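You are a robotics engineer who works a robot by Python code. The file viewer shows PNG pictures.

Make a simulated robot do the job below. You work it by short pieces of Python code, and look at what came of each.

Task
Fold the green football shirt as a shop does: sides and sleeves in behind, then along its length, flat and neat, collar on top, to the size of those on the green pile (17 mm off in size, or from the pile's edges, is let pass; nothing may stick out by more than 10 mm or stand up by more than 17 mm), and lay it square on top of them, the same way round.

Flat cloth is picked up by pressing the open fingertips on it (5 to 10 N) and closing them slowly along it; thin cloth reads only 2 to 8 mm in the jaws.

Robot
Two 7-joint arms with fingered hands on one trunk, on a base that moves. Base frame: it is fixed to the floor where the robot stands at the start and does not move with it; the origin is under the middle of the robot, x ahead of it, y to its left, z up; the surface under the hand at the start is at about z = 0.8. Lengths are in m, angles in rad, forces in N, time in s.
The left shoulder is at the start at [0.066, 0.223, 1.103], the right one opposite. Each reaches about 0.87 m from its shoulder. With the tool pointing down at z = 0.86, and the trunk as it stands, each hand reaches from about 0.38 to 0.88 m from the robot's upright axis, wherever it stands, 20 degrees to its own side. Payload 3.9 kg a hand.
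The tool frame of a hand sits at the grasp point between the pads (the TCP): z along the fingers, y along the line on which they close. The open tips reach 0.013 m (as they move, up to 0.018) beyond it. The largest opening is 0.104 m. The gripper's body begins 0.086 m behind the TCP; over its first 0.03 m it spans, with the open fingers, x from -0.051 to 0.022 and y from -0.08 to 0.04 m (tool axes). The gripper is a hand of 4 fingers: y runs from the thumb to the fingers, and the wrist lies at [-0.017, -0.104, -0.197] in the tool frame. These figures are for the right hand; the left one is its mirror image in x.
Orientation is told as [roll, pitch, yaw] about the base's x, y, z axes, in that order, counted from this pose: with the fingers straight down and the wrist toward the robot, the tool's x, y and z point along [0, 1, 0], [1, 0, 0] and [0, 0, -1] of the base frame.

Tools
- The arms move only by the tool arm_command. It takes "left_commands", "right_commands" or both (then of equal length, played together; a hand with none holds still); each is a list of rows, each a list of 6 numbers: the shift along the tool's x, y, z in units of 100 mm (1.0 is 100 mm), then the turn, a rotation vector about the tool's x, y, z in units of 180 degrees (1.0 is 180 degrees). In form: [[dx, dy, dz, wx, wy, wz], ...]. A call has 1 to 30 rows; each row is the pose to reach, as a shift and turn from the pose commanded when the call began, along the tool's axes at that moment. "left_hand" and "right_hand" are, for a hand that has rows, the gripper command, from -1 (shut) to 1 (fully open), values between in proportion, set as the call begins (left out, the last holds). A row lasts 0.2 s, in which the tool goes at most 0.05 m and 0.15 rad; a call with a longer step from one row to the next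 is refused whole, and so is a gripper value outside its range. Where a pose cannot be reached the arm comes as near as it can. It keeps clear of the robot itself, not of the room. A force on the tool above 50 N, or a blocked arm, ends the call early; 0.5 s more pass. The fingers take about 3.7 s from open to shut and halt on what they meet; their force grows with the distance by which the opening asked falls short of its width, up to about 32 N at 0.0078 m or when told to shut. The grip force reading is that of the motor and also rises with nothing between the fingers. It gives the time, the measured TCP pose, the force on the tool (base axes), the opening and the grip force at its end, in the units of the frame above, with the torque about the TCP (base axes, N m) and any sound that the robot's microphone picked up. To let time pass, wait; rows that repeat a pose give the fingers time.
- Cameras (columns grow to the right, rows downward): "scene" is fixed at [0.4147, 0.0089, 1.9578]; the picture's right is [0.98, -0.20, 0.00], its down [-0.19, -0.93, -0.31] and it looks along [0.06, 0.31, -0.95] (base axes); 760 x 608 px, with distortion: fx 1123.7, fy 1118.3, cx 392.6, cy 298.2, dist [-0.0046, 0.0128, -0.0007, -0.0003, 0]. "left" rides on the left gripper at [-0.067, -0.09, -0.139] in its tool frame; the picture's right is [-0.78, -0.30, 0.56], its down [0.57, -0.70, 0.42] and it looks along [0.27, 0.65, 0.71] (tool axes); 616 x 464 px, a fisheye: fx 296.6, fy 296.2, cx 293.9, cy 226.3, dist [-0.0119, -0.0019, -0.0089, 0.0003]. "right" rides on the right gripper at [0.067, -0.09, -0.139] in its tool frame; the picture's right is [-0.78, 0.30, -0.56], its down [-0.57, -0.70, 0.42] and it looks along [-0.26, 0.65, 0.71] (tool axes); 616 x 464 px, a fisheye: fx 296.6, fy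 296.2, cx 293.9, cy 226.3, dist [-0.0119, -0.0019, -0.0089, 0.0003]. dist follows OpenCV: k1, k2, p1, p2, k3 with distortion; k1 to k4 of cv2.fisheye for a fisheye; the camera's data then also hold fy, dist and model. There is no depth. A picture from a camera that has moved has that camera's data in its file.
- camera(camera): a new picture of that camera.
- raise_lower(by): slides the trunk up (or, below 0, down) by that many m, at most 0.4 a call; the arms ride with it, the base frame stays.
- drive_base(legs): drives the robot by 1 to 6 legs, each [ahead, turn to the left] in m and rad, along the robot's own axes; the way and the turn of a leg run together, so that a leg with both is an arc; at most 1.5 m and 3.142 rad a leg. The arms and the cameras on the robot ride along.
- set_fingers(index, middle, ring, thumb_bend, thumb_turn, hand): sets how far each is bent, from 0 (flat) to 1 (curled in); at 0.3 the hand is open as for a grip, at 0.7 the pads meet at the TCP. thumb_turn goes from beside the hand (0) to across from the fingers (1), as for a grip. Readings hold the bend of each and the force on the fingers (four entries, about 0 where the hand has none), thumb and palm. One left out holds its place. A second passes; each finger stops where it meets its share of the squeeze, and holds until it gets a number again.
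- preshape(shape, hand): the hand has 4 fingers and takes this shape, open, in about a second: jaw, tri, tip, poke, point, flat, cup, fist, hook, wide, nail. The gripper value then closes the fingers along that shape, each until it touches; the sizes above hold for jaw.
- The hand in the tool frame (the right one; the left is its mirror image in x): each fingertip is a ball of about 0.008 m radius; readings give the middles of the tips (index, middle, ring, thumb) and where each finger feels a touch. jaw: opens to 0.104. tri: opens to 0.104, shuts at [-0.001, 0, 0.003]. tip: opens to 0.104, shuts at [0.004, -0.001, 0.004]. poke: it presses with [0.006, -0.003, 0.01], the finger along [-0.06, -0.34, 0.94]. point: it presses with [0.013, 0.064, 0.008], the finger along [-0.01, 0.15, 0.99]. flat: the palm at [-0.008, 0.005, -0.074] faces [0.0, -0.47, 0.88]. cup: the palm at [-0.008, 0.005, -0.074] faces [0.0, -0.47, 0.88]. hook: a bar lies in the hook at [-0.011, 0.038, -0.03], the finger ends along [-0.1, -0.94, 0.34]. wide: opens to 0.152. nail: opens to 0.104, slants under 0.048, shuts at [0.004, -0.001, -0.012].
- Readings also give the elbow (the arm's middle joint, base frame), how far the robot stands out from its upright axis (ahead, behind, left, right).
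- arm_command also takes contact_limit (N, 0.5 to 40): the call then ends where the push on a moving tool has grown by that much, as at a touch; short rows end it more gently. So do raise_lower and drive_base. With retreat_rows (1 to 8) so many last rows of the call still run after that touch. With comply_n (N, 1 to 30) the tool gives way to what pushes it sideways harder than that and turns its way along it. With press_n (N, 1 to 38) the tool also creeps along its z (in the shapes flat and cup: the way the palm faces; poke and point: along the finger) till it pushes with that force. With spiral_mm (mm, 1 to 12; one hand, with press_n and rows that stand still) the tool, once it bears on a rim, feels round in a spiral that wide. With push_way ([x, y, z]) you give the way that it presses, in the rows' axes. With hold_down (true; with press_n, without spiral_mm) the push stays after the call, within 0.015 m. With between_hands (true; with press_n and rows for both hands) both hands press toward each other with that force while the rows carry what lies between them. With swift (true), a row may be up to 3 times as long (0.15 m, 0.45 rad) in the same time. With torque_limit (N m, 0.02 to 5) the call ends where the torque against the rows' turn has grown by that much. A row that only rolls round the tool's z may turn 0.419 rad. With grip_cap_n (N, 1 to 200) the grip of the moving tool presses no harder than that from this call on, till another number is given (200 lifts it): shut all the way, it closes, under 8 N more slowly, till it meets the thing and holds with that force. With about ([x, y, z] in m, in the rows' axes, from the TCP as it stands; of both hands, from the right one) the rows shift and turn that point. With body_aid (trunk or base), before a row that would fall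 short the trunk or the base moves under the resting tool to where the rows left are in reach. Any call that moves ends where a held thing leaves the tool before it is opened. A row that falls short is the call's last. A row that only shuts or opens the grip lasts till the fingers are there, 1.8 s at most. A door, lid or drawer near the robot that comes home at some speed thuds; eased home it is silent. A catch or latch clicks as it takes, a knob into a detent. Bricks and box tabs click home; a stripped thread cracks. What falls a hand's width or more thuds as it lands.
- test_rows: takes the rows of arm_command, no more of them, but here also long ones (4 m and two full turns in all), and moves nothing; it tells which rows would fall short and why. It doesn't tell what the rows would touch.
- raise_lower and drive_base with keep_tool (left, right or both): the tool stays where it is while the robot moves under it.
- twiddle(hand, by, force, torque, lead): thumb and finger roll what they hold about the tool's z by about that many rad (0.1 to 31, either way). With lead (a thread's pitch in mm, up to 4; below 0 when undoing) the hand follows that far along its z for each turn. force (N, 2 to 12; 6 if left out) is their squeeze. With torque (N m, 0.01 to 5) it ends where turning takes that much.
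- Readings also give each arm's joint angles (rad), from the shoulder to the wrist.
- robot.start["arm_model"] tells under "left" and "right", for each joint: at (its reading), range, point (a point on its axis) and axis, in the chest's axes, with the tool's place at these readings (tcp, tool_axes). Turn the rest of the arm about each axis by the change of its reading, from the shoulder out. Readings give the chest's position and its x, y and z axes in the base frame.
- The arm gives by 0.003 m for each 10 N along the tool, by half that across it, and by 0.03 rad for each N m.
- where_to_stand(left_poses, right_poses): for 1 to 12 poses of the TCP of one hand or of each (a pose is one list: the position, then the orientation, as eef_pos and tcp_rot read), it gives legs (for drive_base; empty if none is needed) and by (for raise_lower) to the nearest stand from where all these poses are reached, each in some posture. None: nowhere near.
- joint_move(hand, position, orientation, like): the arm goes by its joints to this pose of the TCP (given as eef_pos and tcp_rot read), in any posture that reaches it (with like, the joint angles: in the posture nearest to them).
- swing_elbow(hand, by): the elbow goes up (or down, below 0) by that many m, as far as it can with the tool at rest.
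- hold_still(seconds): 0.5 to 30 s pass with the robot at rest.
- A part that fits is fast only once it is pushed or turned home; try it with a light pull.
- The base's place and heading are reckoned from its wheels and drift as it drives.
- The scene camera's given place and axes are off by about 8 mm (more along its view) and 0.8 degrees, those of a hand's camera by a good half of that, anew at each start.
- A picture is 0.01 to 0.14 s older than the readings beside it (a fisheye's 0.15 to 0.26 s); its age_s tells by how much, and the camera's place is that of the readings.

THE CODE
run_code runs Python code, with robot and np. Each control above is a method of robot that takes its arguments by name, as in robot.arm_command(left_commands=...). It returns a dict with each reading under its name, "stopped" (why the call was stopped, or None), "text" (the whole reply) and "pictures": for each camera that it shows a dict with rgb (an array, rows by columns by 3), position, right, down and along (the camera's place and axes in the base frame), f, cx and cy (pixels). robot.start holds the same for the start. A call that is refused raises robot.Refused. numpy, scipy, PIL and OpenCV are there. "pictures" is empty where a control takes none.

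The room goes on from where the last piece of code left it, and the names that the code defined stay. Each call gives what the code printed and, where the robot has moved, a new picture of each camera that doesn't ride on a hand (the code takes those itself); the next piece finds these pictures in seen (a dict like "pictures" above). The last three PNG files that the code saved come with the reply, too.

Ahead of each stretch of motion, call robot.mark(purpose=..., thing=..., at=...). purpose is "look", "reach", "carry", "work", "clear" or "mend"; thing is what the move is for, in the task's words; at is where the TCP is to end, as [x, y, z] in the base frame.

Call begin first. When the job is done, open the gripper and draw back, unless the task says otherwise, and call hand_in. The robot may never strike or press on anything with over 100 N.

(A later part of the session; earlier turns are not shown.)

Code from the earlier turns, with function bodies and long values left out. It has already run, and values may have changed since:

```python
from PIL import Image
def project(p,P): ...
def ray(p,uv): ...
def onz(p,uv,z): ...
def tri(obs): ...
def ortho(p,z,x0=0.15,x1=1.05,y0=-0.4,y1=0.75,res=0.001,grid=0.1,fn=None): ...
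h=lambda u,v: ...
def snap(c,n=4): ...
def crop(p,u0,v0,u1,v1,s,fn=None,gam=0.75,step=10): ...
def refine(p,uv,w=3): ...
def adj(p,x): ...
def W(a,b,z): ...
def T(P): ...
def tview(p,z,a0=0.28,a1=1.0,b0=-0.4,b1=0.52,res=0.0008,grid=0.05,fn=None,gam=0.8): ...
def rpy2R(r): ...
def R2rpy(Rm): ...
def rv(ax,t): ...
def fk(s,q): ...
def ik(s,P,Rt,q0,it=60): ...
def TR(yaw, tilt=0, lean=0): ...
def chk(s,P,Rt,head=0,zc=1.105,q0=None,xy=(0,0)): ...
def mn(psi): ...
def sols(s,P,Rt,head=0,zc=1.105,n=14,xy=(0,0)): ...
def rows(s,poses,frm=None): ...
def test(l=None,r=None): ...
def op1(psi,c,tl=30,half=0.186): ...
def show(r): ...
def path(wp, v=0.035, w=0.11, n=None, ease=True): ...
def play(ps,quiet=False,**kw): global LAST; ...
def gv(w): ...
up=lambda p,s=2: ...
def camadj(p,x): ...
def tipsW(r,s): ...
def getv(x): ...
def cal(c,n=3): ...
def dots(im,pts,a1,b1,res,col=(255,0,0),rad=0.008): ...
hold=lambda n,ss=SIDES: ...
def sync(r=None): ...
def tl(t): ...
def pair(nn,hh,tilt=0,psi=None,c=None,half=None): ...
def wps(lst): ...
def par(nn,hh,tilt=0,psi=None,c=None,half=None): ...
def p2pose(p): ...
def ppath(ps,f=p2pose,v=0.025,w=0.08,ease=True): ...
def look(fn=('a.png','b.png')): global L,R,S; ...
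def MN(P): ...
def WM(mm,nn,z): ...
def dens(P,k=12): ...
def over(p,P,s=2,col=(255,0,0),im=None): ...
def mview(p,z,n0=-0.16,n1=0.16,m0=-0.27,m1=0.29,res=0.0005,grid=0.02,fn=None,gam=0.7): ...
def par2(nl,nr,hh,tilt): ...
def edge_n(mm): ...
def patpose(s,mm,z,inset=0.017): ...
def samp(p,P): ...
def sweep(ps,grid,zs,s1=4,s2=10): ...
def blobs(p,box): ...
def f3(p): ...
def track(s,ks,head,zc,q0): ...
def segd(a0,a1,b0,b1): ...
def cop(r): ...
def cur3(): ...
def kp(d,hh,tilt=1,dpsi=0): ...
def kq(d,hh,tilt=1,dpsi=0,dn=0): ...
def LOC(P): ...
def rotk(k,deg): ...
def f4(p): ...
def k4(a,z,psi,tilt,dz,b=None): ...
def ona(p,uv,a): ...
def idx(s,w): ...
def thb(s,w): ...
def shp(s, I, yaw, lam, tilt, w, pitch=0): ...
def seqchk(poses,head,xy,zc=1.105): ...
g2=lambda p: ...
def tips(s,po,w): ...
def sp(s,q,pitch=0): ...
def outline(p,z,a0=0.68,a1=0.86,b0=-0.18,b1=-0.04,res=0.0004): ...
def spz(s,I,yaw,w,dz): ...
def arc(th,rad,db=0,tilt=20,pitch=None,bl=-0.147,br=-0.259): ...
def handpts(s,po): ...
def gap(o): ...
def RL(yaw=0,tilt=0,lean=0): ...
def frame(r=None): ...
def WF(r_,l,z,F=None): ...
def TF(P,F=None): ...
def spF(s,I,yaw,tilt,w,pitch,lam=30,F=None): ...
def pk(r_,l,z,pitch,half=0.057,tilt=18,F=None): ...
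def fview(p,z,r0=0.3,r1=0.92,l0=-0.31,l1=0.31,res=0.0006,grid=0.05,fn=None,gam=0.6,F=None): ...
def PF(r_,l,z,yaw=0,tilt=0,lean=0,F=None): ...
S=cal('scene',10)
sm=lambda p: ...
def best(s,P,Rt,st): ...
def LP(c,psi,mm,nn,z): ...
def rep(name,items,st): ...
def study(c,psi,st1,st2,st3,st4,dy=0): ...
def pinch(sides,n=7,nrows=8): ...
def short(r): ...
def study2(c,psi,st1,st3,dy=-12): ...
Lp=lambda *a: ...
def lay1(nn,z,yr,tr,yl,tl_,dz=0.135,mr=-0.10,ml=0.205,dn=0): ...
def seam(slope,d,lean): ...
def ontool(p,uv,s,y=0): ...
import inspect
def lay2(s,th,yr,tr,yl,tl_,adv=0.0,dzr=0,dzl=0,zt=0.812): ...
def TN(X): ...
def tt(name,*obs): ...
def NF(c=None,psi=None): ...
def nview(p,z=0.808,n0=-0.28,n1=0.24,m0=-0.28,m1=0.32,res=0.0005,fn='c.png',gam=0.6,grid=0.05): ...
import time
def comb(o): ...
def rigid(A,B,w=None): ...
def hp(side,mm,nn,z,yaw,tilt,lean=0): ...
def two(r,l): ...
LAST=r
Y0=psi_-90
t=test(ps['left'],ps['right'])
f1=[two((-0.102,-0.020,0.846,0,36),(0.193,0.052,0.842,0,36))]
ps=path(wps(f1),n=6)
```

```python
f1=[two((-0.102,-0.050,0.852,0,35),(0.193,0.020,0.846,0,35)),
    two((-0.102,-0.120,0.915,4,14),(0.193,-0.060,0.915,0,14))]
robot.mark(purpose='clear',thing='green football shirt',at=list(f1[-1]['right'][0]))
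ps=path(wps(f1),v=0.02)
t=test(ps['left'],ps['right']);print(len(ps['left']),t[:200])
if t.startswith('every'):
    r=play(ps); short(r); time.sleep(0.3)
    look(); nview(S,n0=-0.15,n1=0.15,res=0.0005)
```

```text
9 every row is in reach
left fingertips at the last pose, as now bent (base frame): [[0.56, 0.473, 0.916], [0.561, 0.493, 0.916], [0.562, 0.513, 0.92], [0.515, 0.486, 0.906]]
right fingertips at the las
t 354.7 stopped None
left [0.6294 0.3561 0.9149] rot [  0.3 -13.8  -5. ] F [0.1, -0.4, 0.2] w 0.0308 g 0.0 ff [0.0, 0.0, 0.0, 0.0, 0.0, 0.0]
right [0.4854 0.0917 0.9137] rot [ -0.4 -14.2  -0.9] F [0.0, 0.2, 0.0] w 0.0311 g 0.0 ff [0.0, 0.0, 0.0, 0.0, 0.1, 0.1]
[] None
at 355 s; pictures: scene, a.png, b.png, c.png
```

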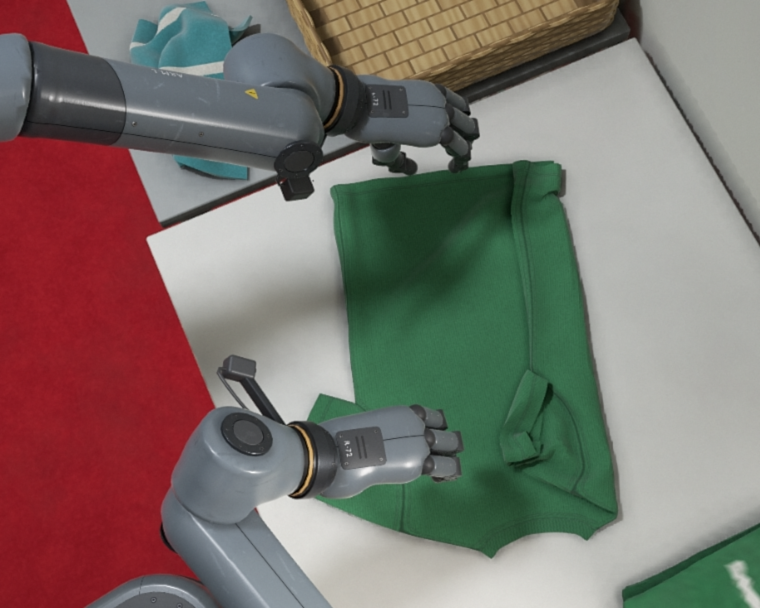

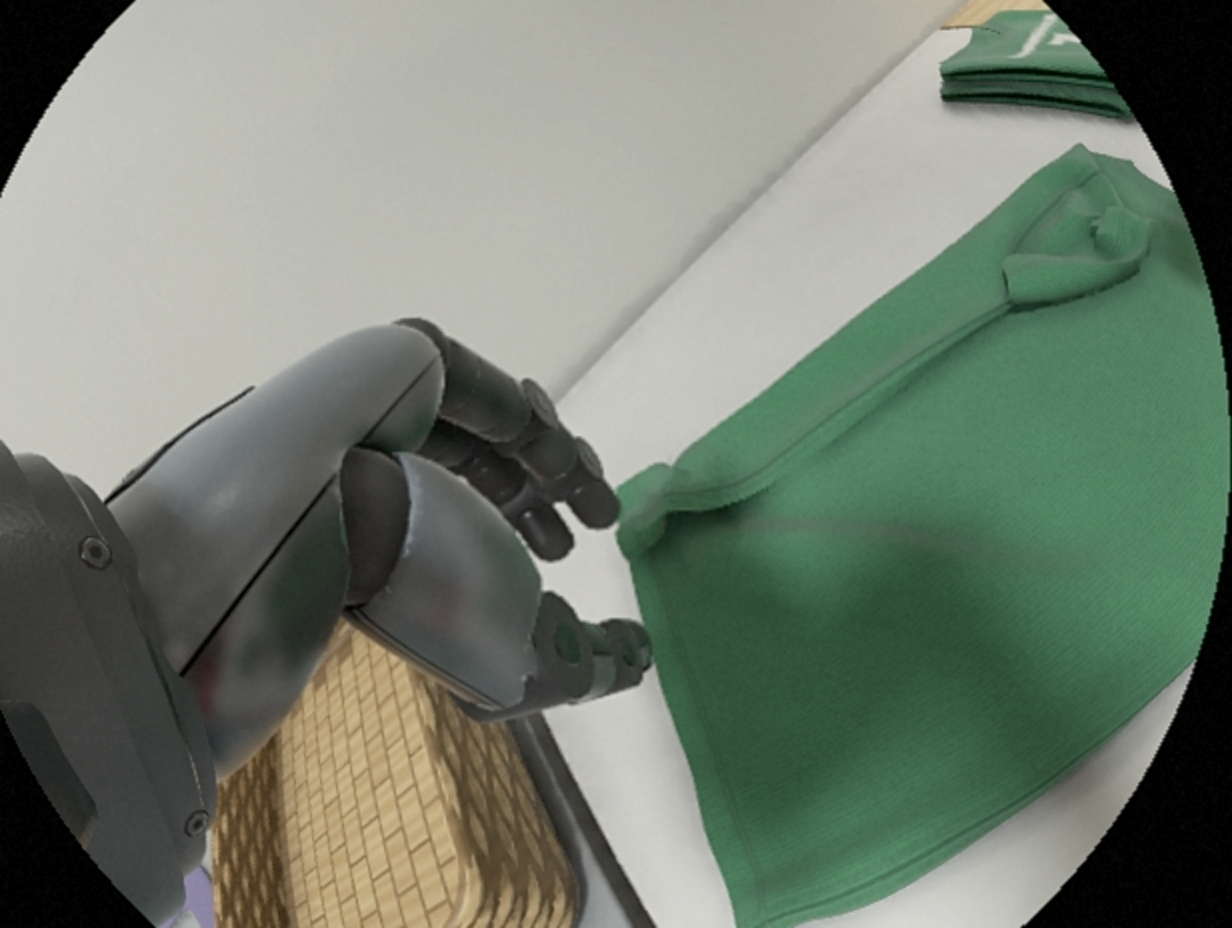

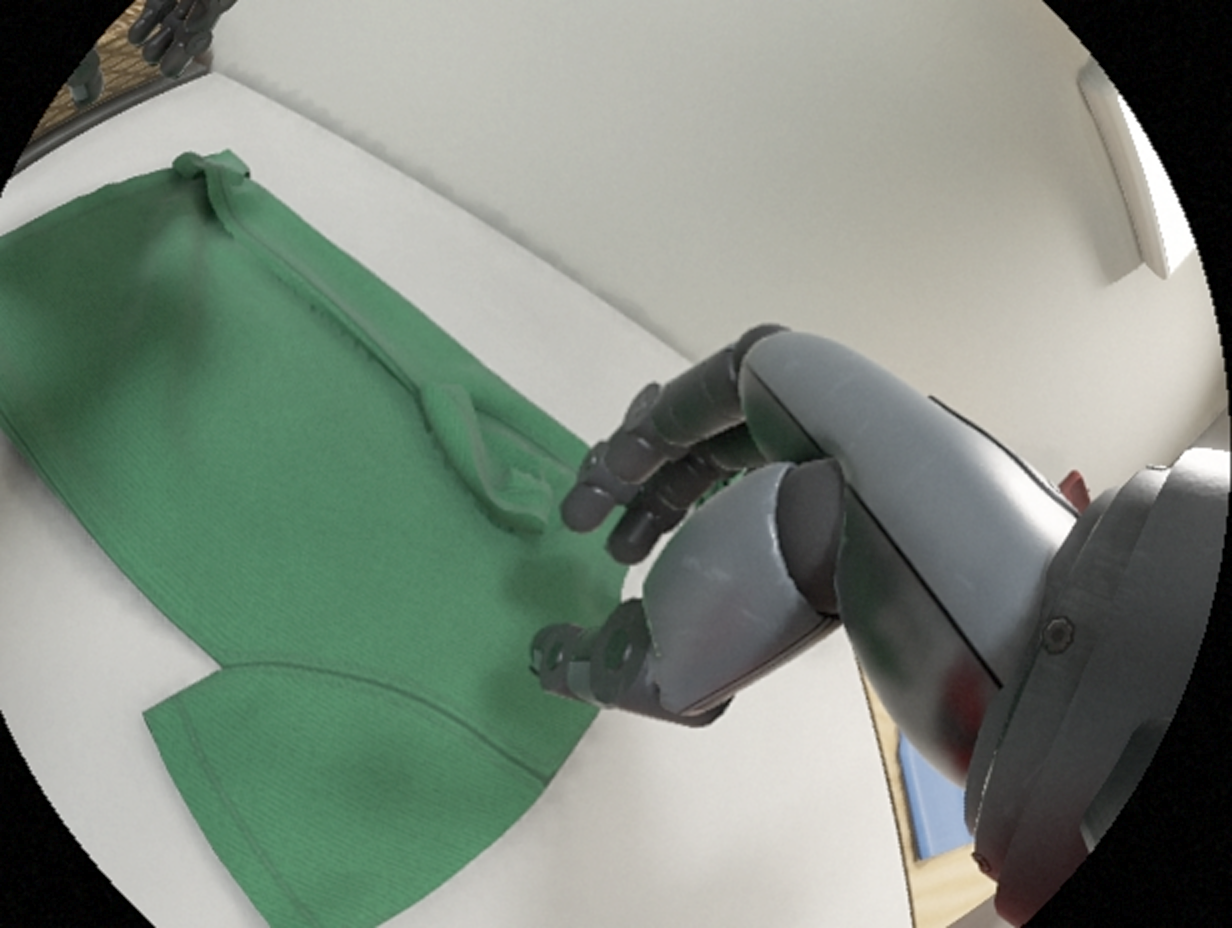

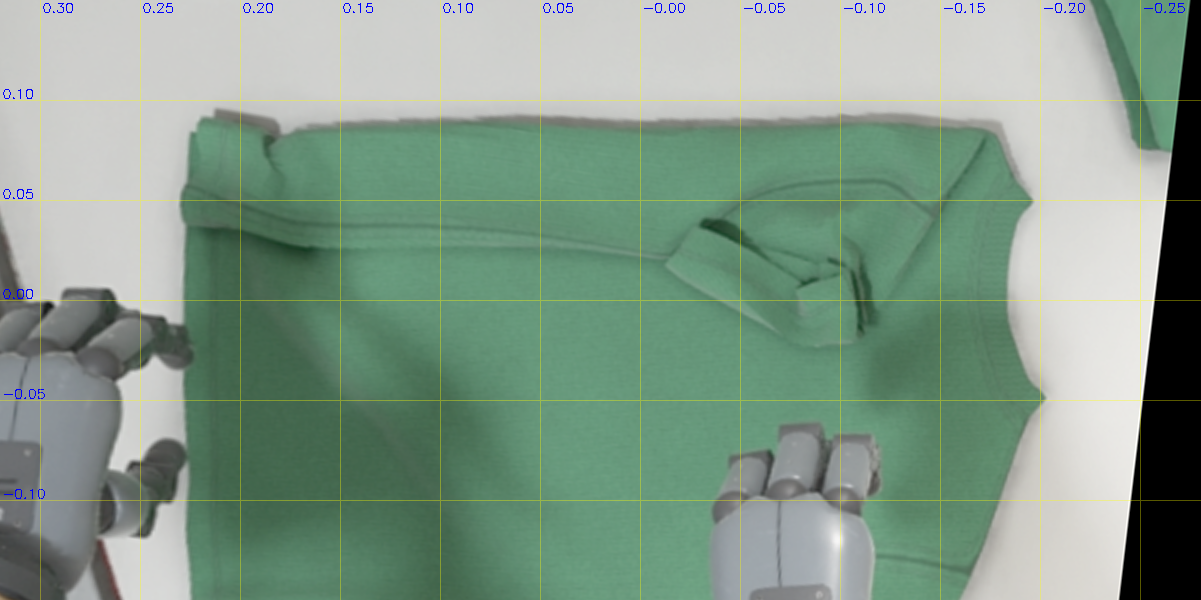

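```python
look()
S,L,R=cal('scene',8),cal('left',8),cal('right',8)
def trio(n0,n1,m0,m1,z,fn,res=0.0002,grid=0.02,gam=0.6):
    ims=[fview(p,z,n0,n1,m0,m1,res,grid,None,gam,F=NF()) for p in (S,L,R)]
    Image.fromarray(np.hstack([np.asarray(i) for i in ims])).save(fn)
a=crop(S,490,355,600,500,7,None,0.6); b=crop(R,195,175,300,280,9,None,0.6); c=crop(L,485,65,590,170,9,None,0.6)
Image.fromarray(a).save('c.png');Image.fromarray(b).save('d.png');Image.fromarray(c).save('e.png')
```

```text
at 355 s; pictures: c.png, d.png, e.png
```

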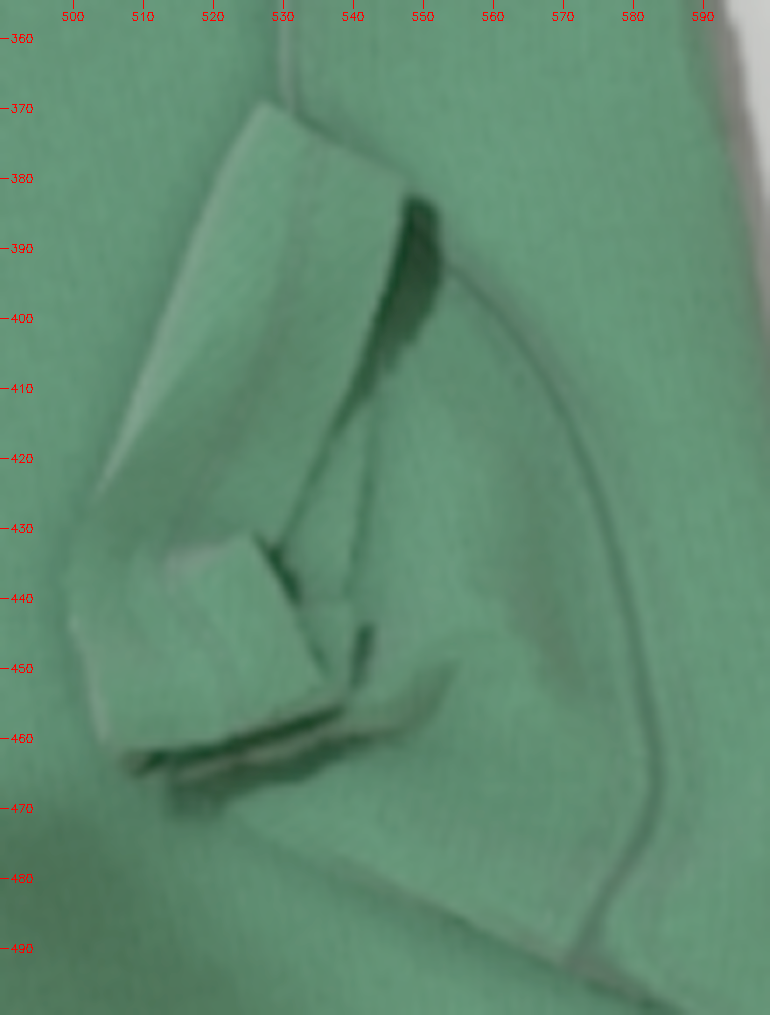

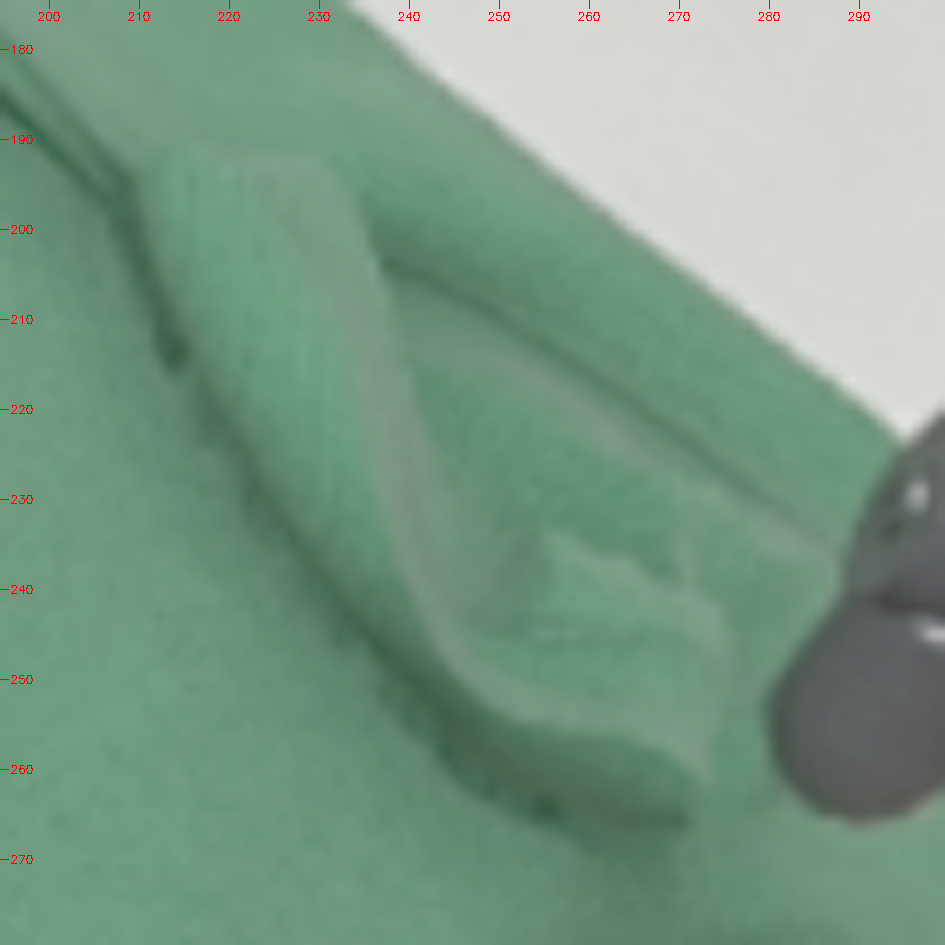

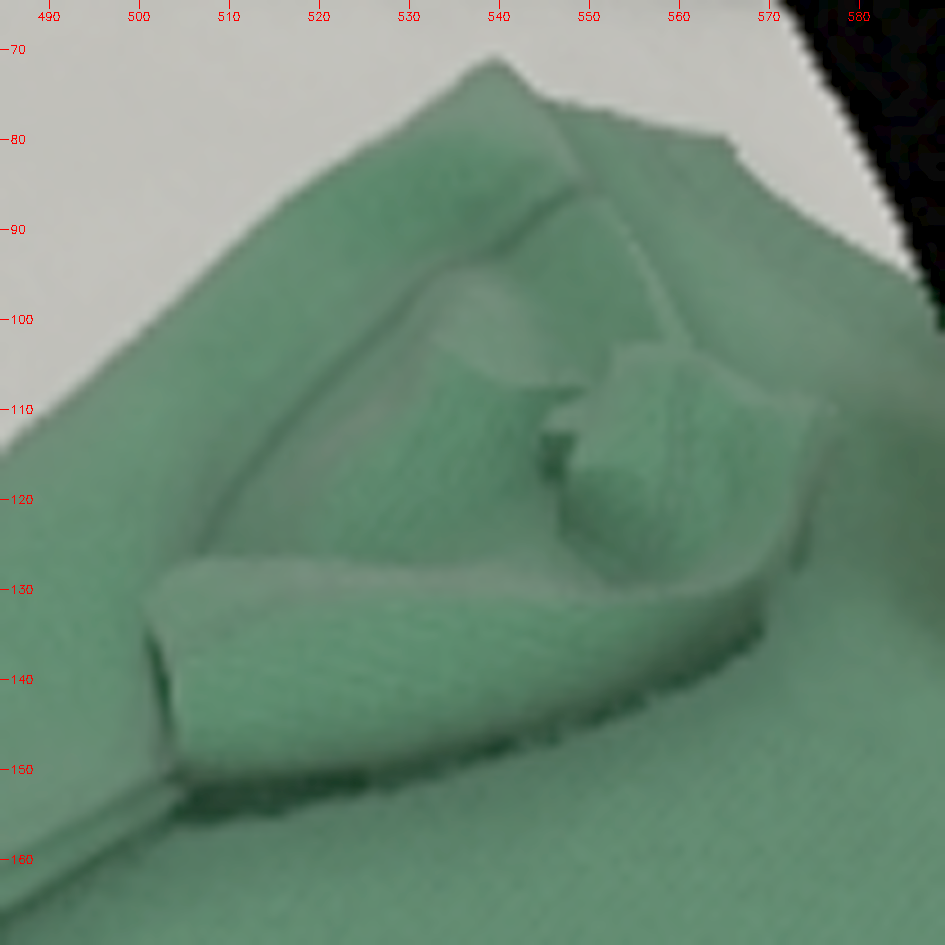

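```python
a=crop(S,490,145,590,235,9,'c.png',0.6); b=crop(R,70,60,150,130,12,'d.png',0.6); c=crop(L,295,210,400,300,9,'e.png',0.6)
```

```text
at 355 s; pictures: c.png, d.png, e.png
```

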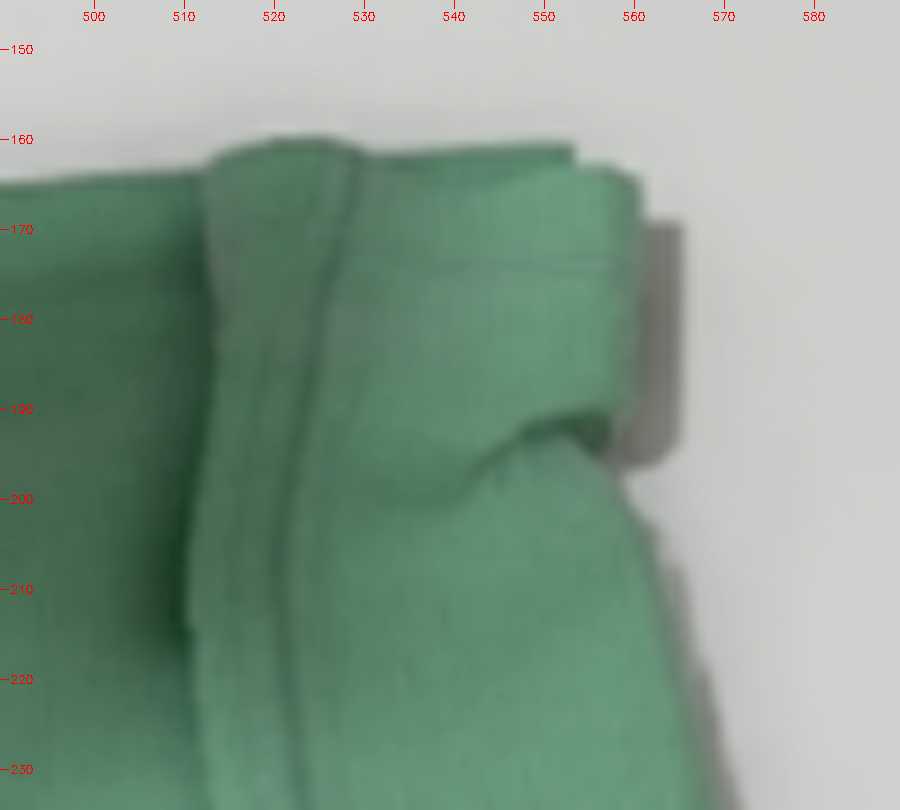

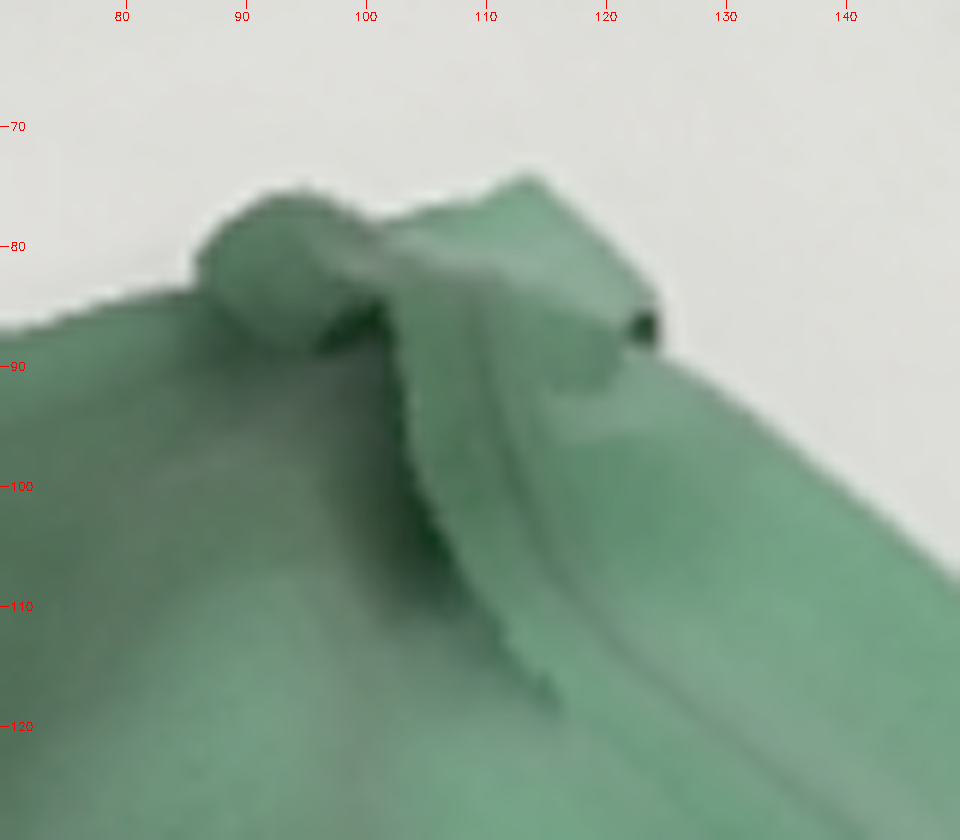

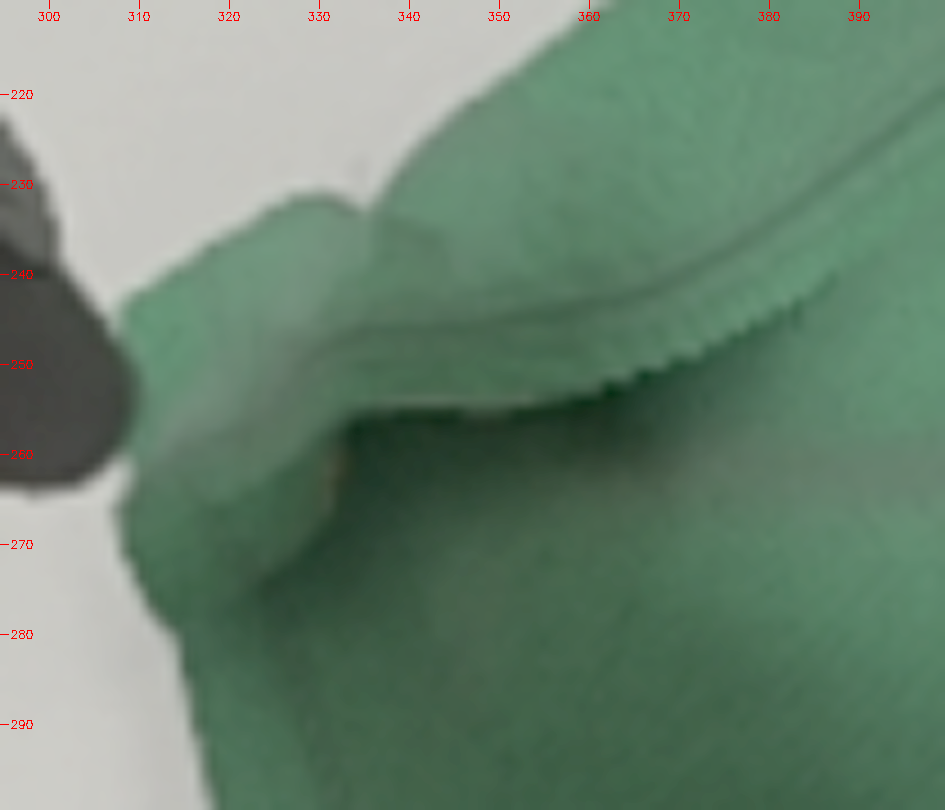

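```python
tt('cuff low corner',(S,(548,381)),(R,(229,192)),(L,(504,127)))
tt('armpit fold',(S,(527,369)),(R,(210,194)),(L,(504,149)))
tt('sq a',(S,(526,431)),(R,(255,234)),(L,(548,116)))
tt('sq b',(S,(537,453)),(R,(273,242)),(L,(553,103)))
tt('sq c',(S,(505,462)),(R,(273,260)),(L,(576,110)))
tt('seam top',(S,(571,492)),(L,(549,85)))
tt('shoulder',(S,(616,513)),(L,(539,71)))
tt('hem crest corner',(S,(560,164)),(R,(113,74)),(L,(308,243)))
tt('dimple',(S,(555,192)),(R,(123,86)),(L,(335,233)))
tt('hem curl top',(S,(521,163)),(R,(94,77)))
tt('hem curl top',(S,(521,163)),(L,(310,264)))
tt('near armpit',(S,(356,404)),(R,h(222,668)))
def hmap(ps,n0,n1,m0,m1,zs,res=0.0007,s1=4,s2=8):
    nn,mm=np.meshgrid(np.arange(n1,n0,-res),np.arange(m1,m0,-res),indexing='ij')
    F=NF();c,s_=np.cos(F[2]),np.sin(F[2])
    G=np.stack([F[0]+c*nn-s_*mm,F[1]+s_*nn+c*mm,0*nn],-1)
    return sweep(ps,G,zs,s1,s2)
trio(-0.05,0.11,-0.16,0.02,0.826,'c.png',res=0.0004)
trio(-0.02,0.11,0.12,0.25,0.826,'d.png',res=0.0003)
```

```text
cuff low corner [ 0.033 -0.033  0.831] [0.0007 0.0014 0.0012]
armpit fold [ 0.016 -0.016  0.824] [0.001  0.0012 0.0013]
sq a [ 0.004 -0.082  0.83 ] [0.0005 0.0006 0.0011]
sq b [ 0.012 -0.105  0.831] [0.0012 0.001  0.0013]
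sq c [-0.021 -0.111  0.835] [0.0028 0.0015 0.0019]
seam top [ 0.043 -0.146  0.823] [0.0038 0.0038]
shoulder [ 0.083 -0.174  0.82 ] [0.0013 0.0013]
hem crest corner [0.088 0.217 0.82 ] [0.0029 0.0021 0.0018]
dimple [0.077 0.183 0.82 ] [0.0019 0.003  0.003 ]
hem curl top [0.045 0.217 0.826] [0.0005 0.0005]
hem curl top [0.044 0.219 0.828] [0.0011 0.0011]
near armpit [-0.166 -0.026  0.802] [0.001 0.001]
at 355 s; pictures: c.png, d.png
```

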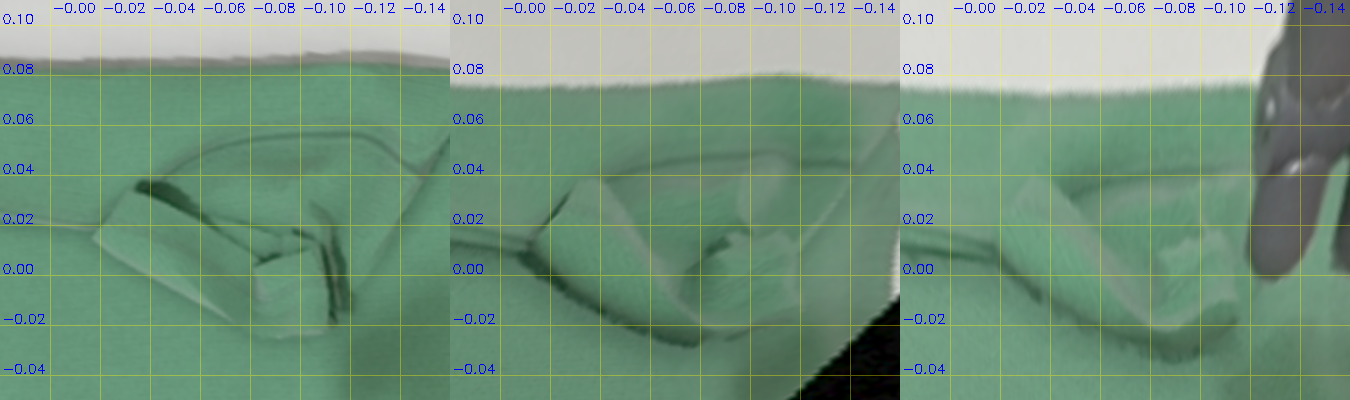

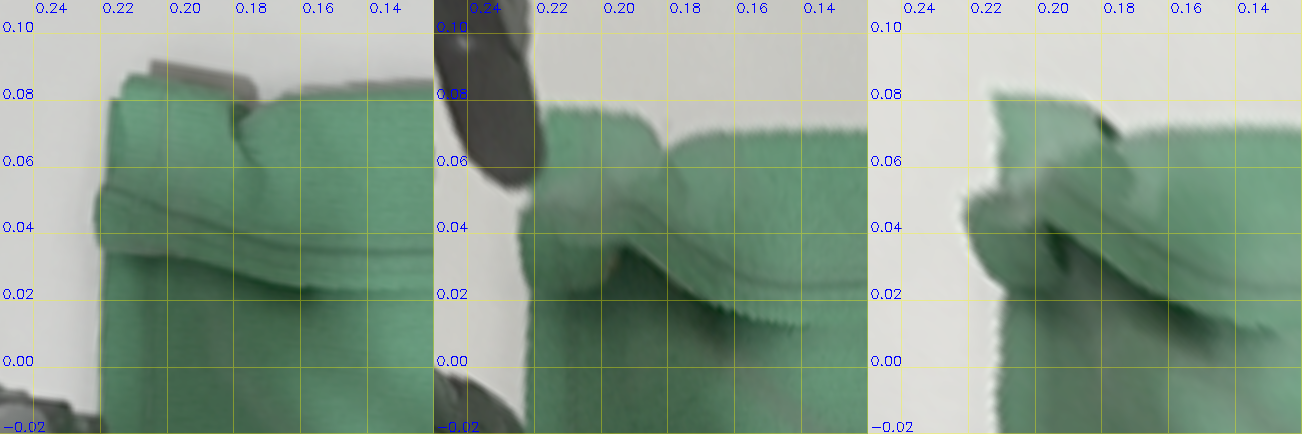

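```python
show(LAST)
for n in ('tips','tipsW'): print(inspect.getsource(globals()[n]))
def fp(side,k,nn,mm,z,w,yaw,tilt,lean=0):
    # pose that puts fingertip k (0 index,1 middle,2 ring,3 thumb) at (nn,mm,z)
    Rm=TR(Y0+yaw,tilt,lean); return (Lp(mm,nn,z)-Rm@np.array(tips(side,w))[k],Rm)
def tipsN(side,pose,w): return np.array([TN(pose[0]+pose[1]@t) for t in np.array(tips(side,w))])
for lean in (-4,0,4):
    p=fp('right',1,0.036,-0.074,0.829,0.08,-15,-5,lean); print(lean,tipsN('right',p,0.08).tolist())
```

```text
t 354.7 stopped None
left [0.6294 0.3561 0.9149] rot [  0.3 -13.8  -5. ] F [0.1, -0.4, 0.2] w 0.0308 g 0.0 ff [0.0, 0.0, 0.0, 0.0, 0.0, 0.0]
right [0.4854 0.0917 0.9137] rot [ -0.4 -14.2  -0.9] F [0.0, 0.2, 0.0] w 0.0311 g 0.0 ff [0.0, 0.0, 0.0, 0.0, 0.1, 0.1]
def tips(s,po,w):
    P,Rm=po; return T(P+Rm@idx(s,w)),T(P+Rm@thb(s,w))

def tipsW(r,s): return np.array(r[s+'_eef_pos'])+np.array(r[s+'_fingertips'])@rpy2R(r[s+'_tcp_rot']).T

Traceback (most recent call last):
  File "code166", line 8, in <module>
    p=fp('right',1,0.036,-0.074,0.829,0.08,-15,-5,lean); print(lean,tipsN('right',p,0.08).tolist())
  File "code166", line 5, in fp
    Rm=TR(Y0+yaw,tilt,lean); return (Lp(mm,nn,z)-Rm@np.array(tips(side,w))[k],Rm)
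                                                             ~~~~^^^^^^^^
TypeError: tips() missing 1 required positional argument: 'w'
at 355 s; pictures: none, as the robot has not moved
```

```python
TO=np.array([[0.012,0.059,0.003],[-0.011,0.06,0.004],[-0.035,0.06,0],[0,-0.06,0.001]])
TS=np.array([[0.007,0.008,0.004],[-0.011,0.008,0.004],[-0.03,0.008,0],[0,-0.009,0.003]])
print(LAST['right_fingertips'],LAST['right_gripper_width'],idx('right',0.031),thb('right',0.031),idx('right',0.08),thb('right',0.08))
def tp(side,w):
    f=w/0.104; X=TS+(TO-TS)*f; X=X.copy()
    dz=idx('right',w)[2]-X[0,2]; X[:3,2]+=dz; X[3,2]=thb('right',w)[2]
    if side=='left': X[:,0]*=-1
    return X
def fp(side,k,nn,mm,z,w,yaw,tilt,lean=0):
    Rm=TR(Y0+yaw,tilt,lean); return (Lp(mm,nn,z)-Rm@tp(side,w)[k],Rm)
def tipsN(side,pose,w): return np.array([TN(pose[0]+pose[1]@t) for t in tp(side,w)])
print(tp('right',0.031).round(4))
for lean in (-4,0,4):
    p=fp('right',1,0.036,-0.074,0.829,0.08,-15,-5,lean); print(lean,tipsN('right',p,0.08).tolist())
```

```text
[[0.0096, 0.0228, 0.0042], [-0.0108, 0.0217, 0.0043], [-0.0306, 0.0235, 0.0], [-0.0005, -0.0238, 0.0032]] 0.0311 [0.008395 0.0235   0.004   ] [ 0.     -0.0245  0.003 ] [0.0106 0.048  0.004 ] [ 0.    -0.049  0.003]
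[[ 0.0085  0.0232  0.004 ]
 [-0.011   0.0235  0.0043]
 [-0.0315  0.0235  0.0003]
 [ 0.     -0.0242  0.003 ]]
-4 [[0.041, -0.053, 0.831], [0.036, -0.074, 0.829], [0.03, -0.096, 0.831], [-0.054, -0.039, 0.84]]
0 [[0.041, -0.053, 0.83], [0.036, -0.074, 0.829], [0.03, -0.096, 0.833], [-0.054, -0.039, 0.839]]
4 [[0.041, -0.053, 0.828], [0.036, -0.074, 0.829], [0.031, -0.096, 0.835], [-0.054, -0.038, 0.838]]
at 355 s; pictures: none, as the robot has not moved
```

```python
rk=lambda nn,mm,z:fp('right',1,nn,mm,z,0.08,-15,-5,-4)
seq=[rk(0.025,-0.078,0.885),rk(0.040,-0.075,0.850),rk(0.040,-0.075,0.829)]
robot.mark(purpose='mend',thing='green football shirt',at=list(seq[-1][0]))
ps=path({'right':seq},v=0.018)
t=test(None,ps['right']);print(len(ps['right']),t[:200])
if t.startswith('every'):
    r=play(ps,right_hand=gv(0.08)); short(r); print([TN(x).tolist() for x in tipsW(r,'right')])
    ps=path({'right':[rk(0.018,-0.070,0.8265),rk(-0.015,-0.062,0.8255)]},v=0.008)
    r=play(ps); print([TN(x).tolist() for x in tipsW(r,'right')])
    look(); nview(S,n0=-0.15,n1=0.15,res=0.0005)
```

```text
13 every row is in reach
right fingertips at the last pose, as now bent (base frame): [[0.598, 0.235, 0.832], [0.591, 0.217, 0.83], [0.585, 0.198, 0.833], [0.551, 0.243, 0.836]]
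t 357.6 stopped None
left [0.6299 0.3562 0.9148] rot [  0.3 -13.8  -5. ] F [0.2, -0.3, 0.2] w 0.0308 g 0.2 ff [0.0, 0.1, 0.0, 0.1, 0.0, 0.1]
right [0.6112 0.1043 0.837 ] rot [  3.6   5.  -19.7] F [0.0, 0.1, -0.1] w 0.0804 g 0.0 ff [0.0, 0.0, 0.1, 0.1, 0.0, 0.1]
[] None
[[0.046, -0.054, 0.83], [0.04, -0.075, 0.828], [0.034, -0.097, 0.83], [-0.051, -0.039, 0.838]]
t 359.8 stopped None
left [0.6297 0.3561 0.9149] rot [  0.3 -13.8  -5. ] F [0.0, -0.3, 0.2] w 0.0308 g 0.1 ff [0.0, 0.0, 0.1, 0.0, 0.0, 0.1]
right [0.5628 0.1324 0.8338] rot [  3.6   5.  -19.7] F [0.0, 0.3, 0.0] w 0.0804 g 0.0 ff [0.0, 0.0, 0.1, 0.0, 0.1, 0.1]
[[-0.009, -0.041, 0.827], [-0.014, -0.063, 0.825], [-0.02, -0.085, 0.827], [-0.105, -0.027, 0.835]]
at 360 s; pictures: scene, a.png, b.png, c.png
```

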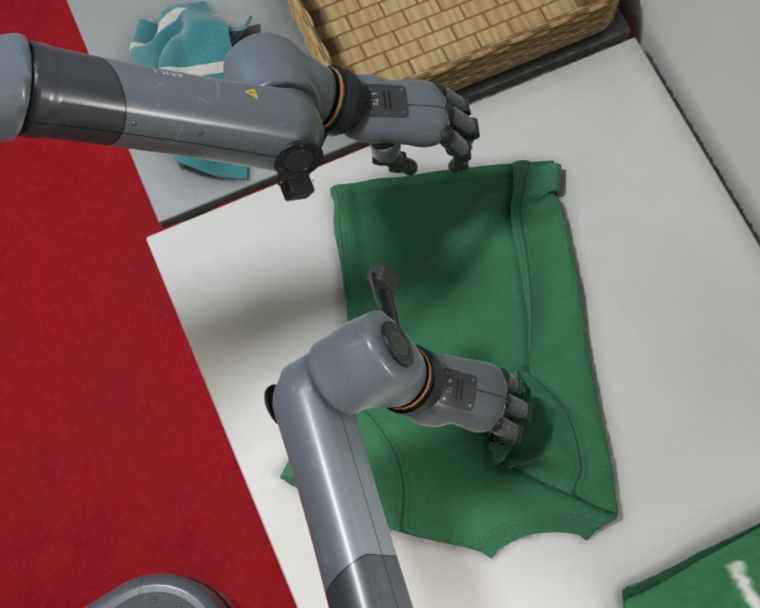

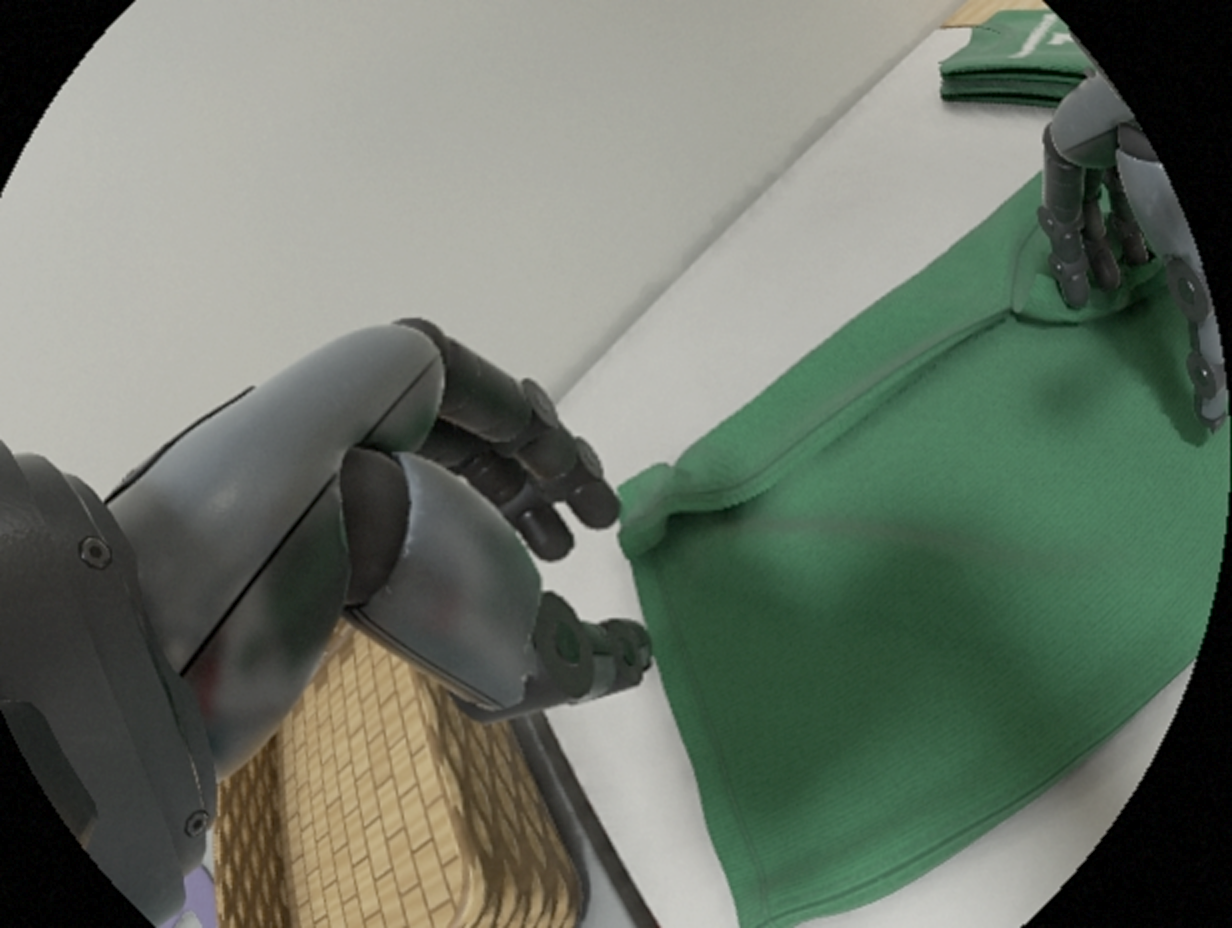

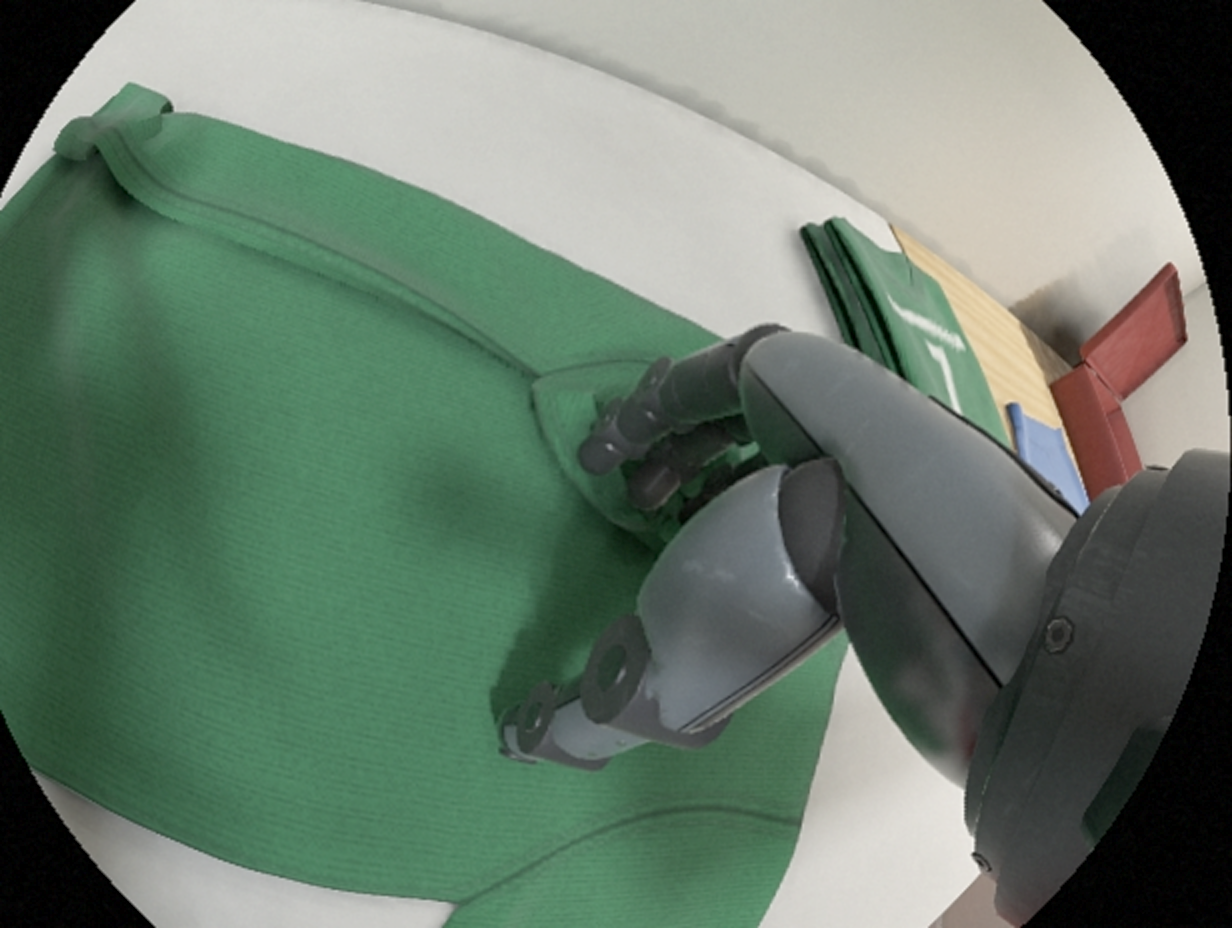

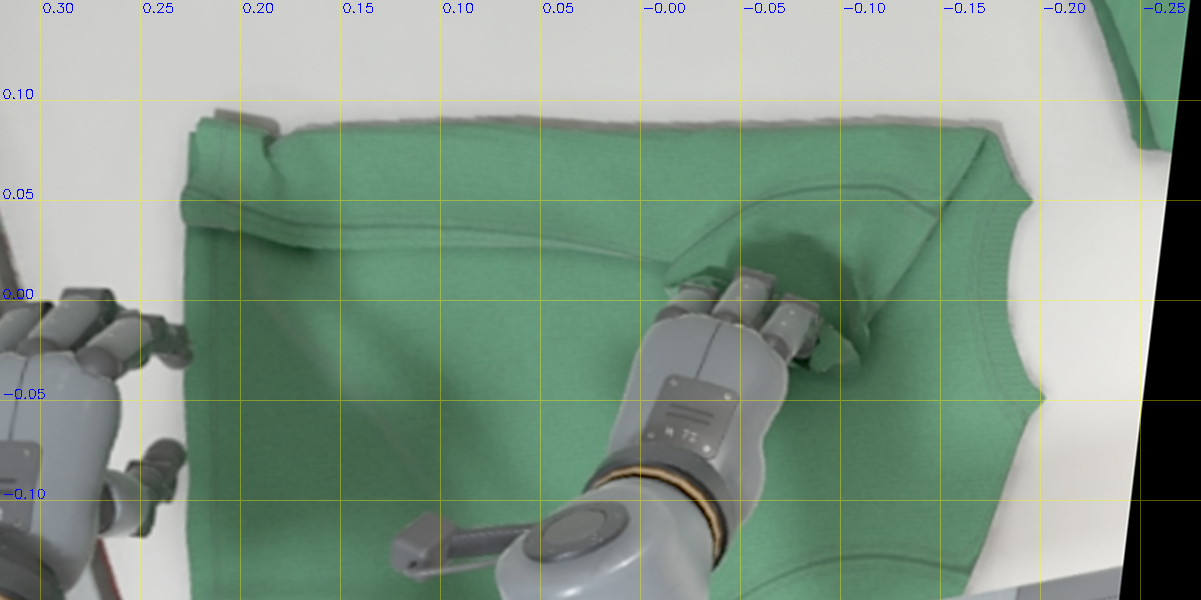

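```python
ps=path({'right':[rk(-0.050,-0.063,0.8245)]},v=0.008)
r=play(ps); print([TN(x).tolist() for x in tipsW(r,'right')])
look(); nview(S,n0=-0.15,n1=0.15,res=0.0005); crop(L,490,100,616,230,8,'d.png',0.6);
```

```text
t 361.5 stopped None
left [0.6298 0.3562 0.9148] rot [  0.3 -13.8  -5. ] F [0.1, -0.2, 0.2] w 0.0308 g 0.1 ff [0.1, 0.0, 0.0, 0.0, 0.1, 0.1]
right [0.5288 0.1419 0.8333] rot [  3.6   5.  -19.7] F [0.1, 0.3, 0.0] w 0.0804 g 0.1 ff [0.0, 0.0, 0.0, 0.1, 0.1, 0.0]
[[-0.044, -0.042, 0.826], [-0.05, -0.064, 0.824], [-0.056, -0.086, 0.826], [-0.141, -0.028, 0.834]]
at 362 s; pictures: scene, b.png, c.png, d.png
```

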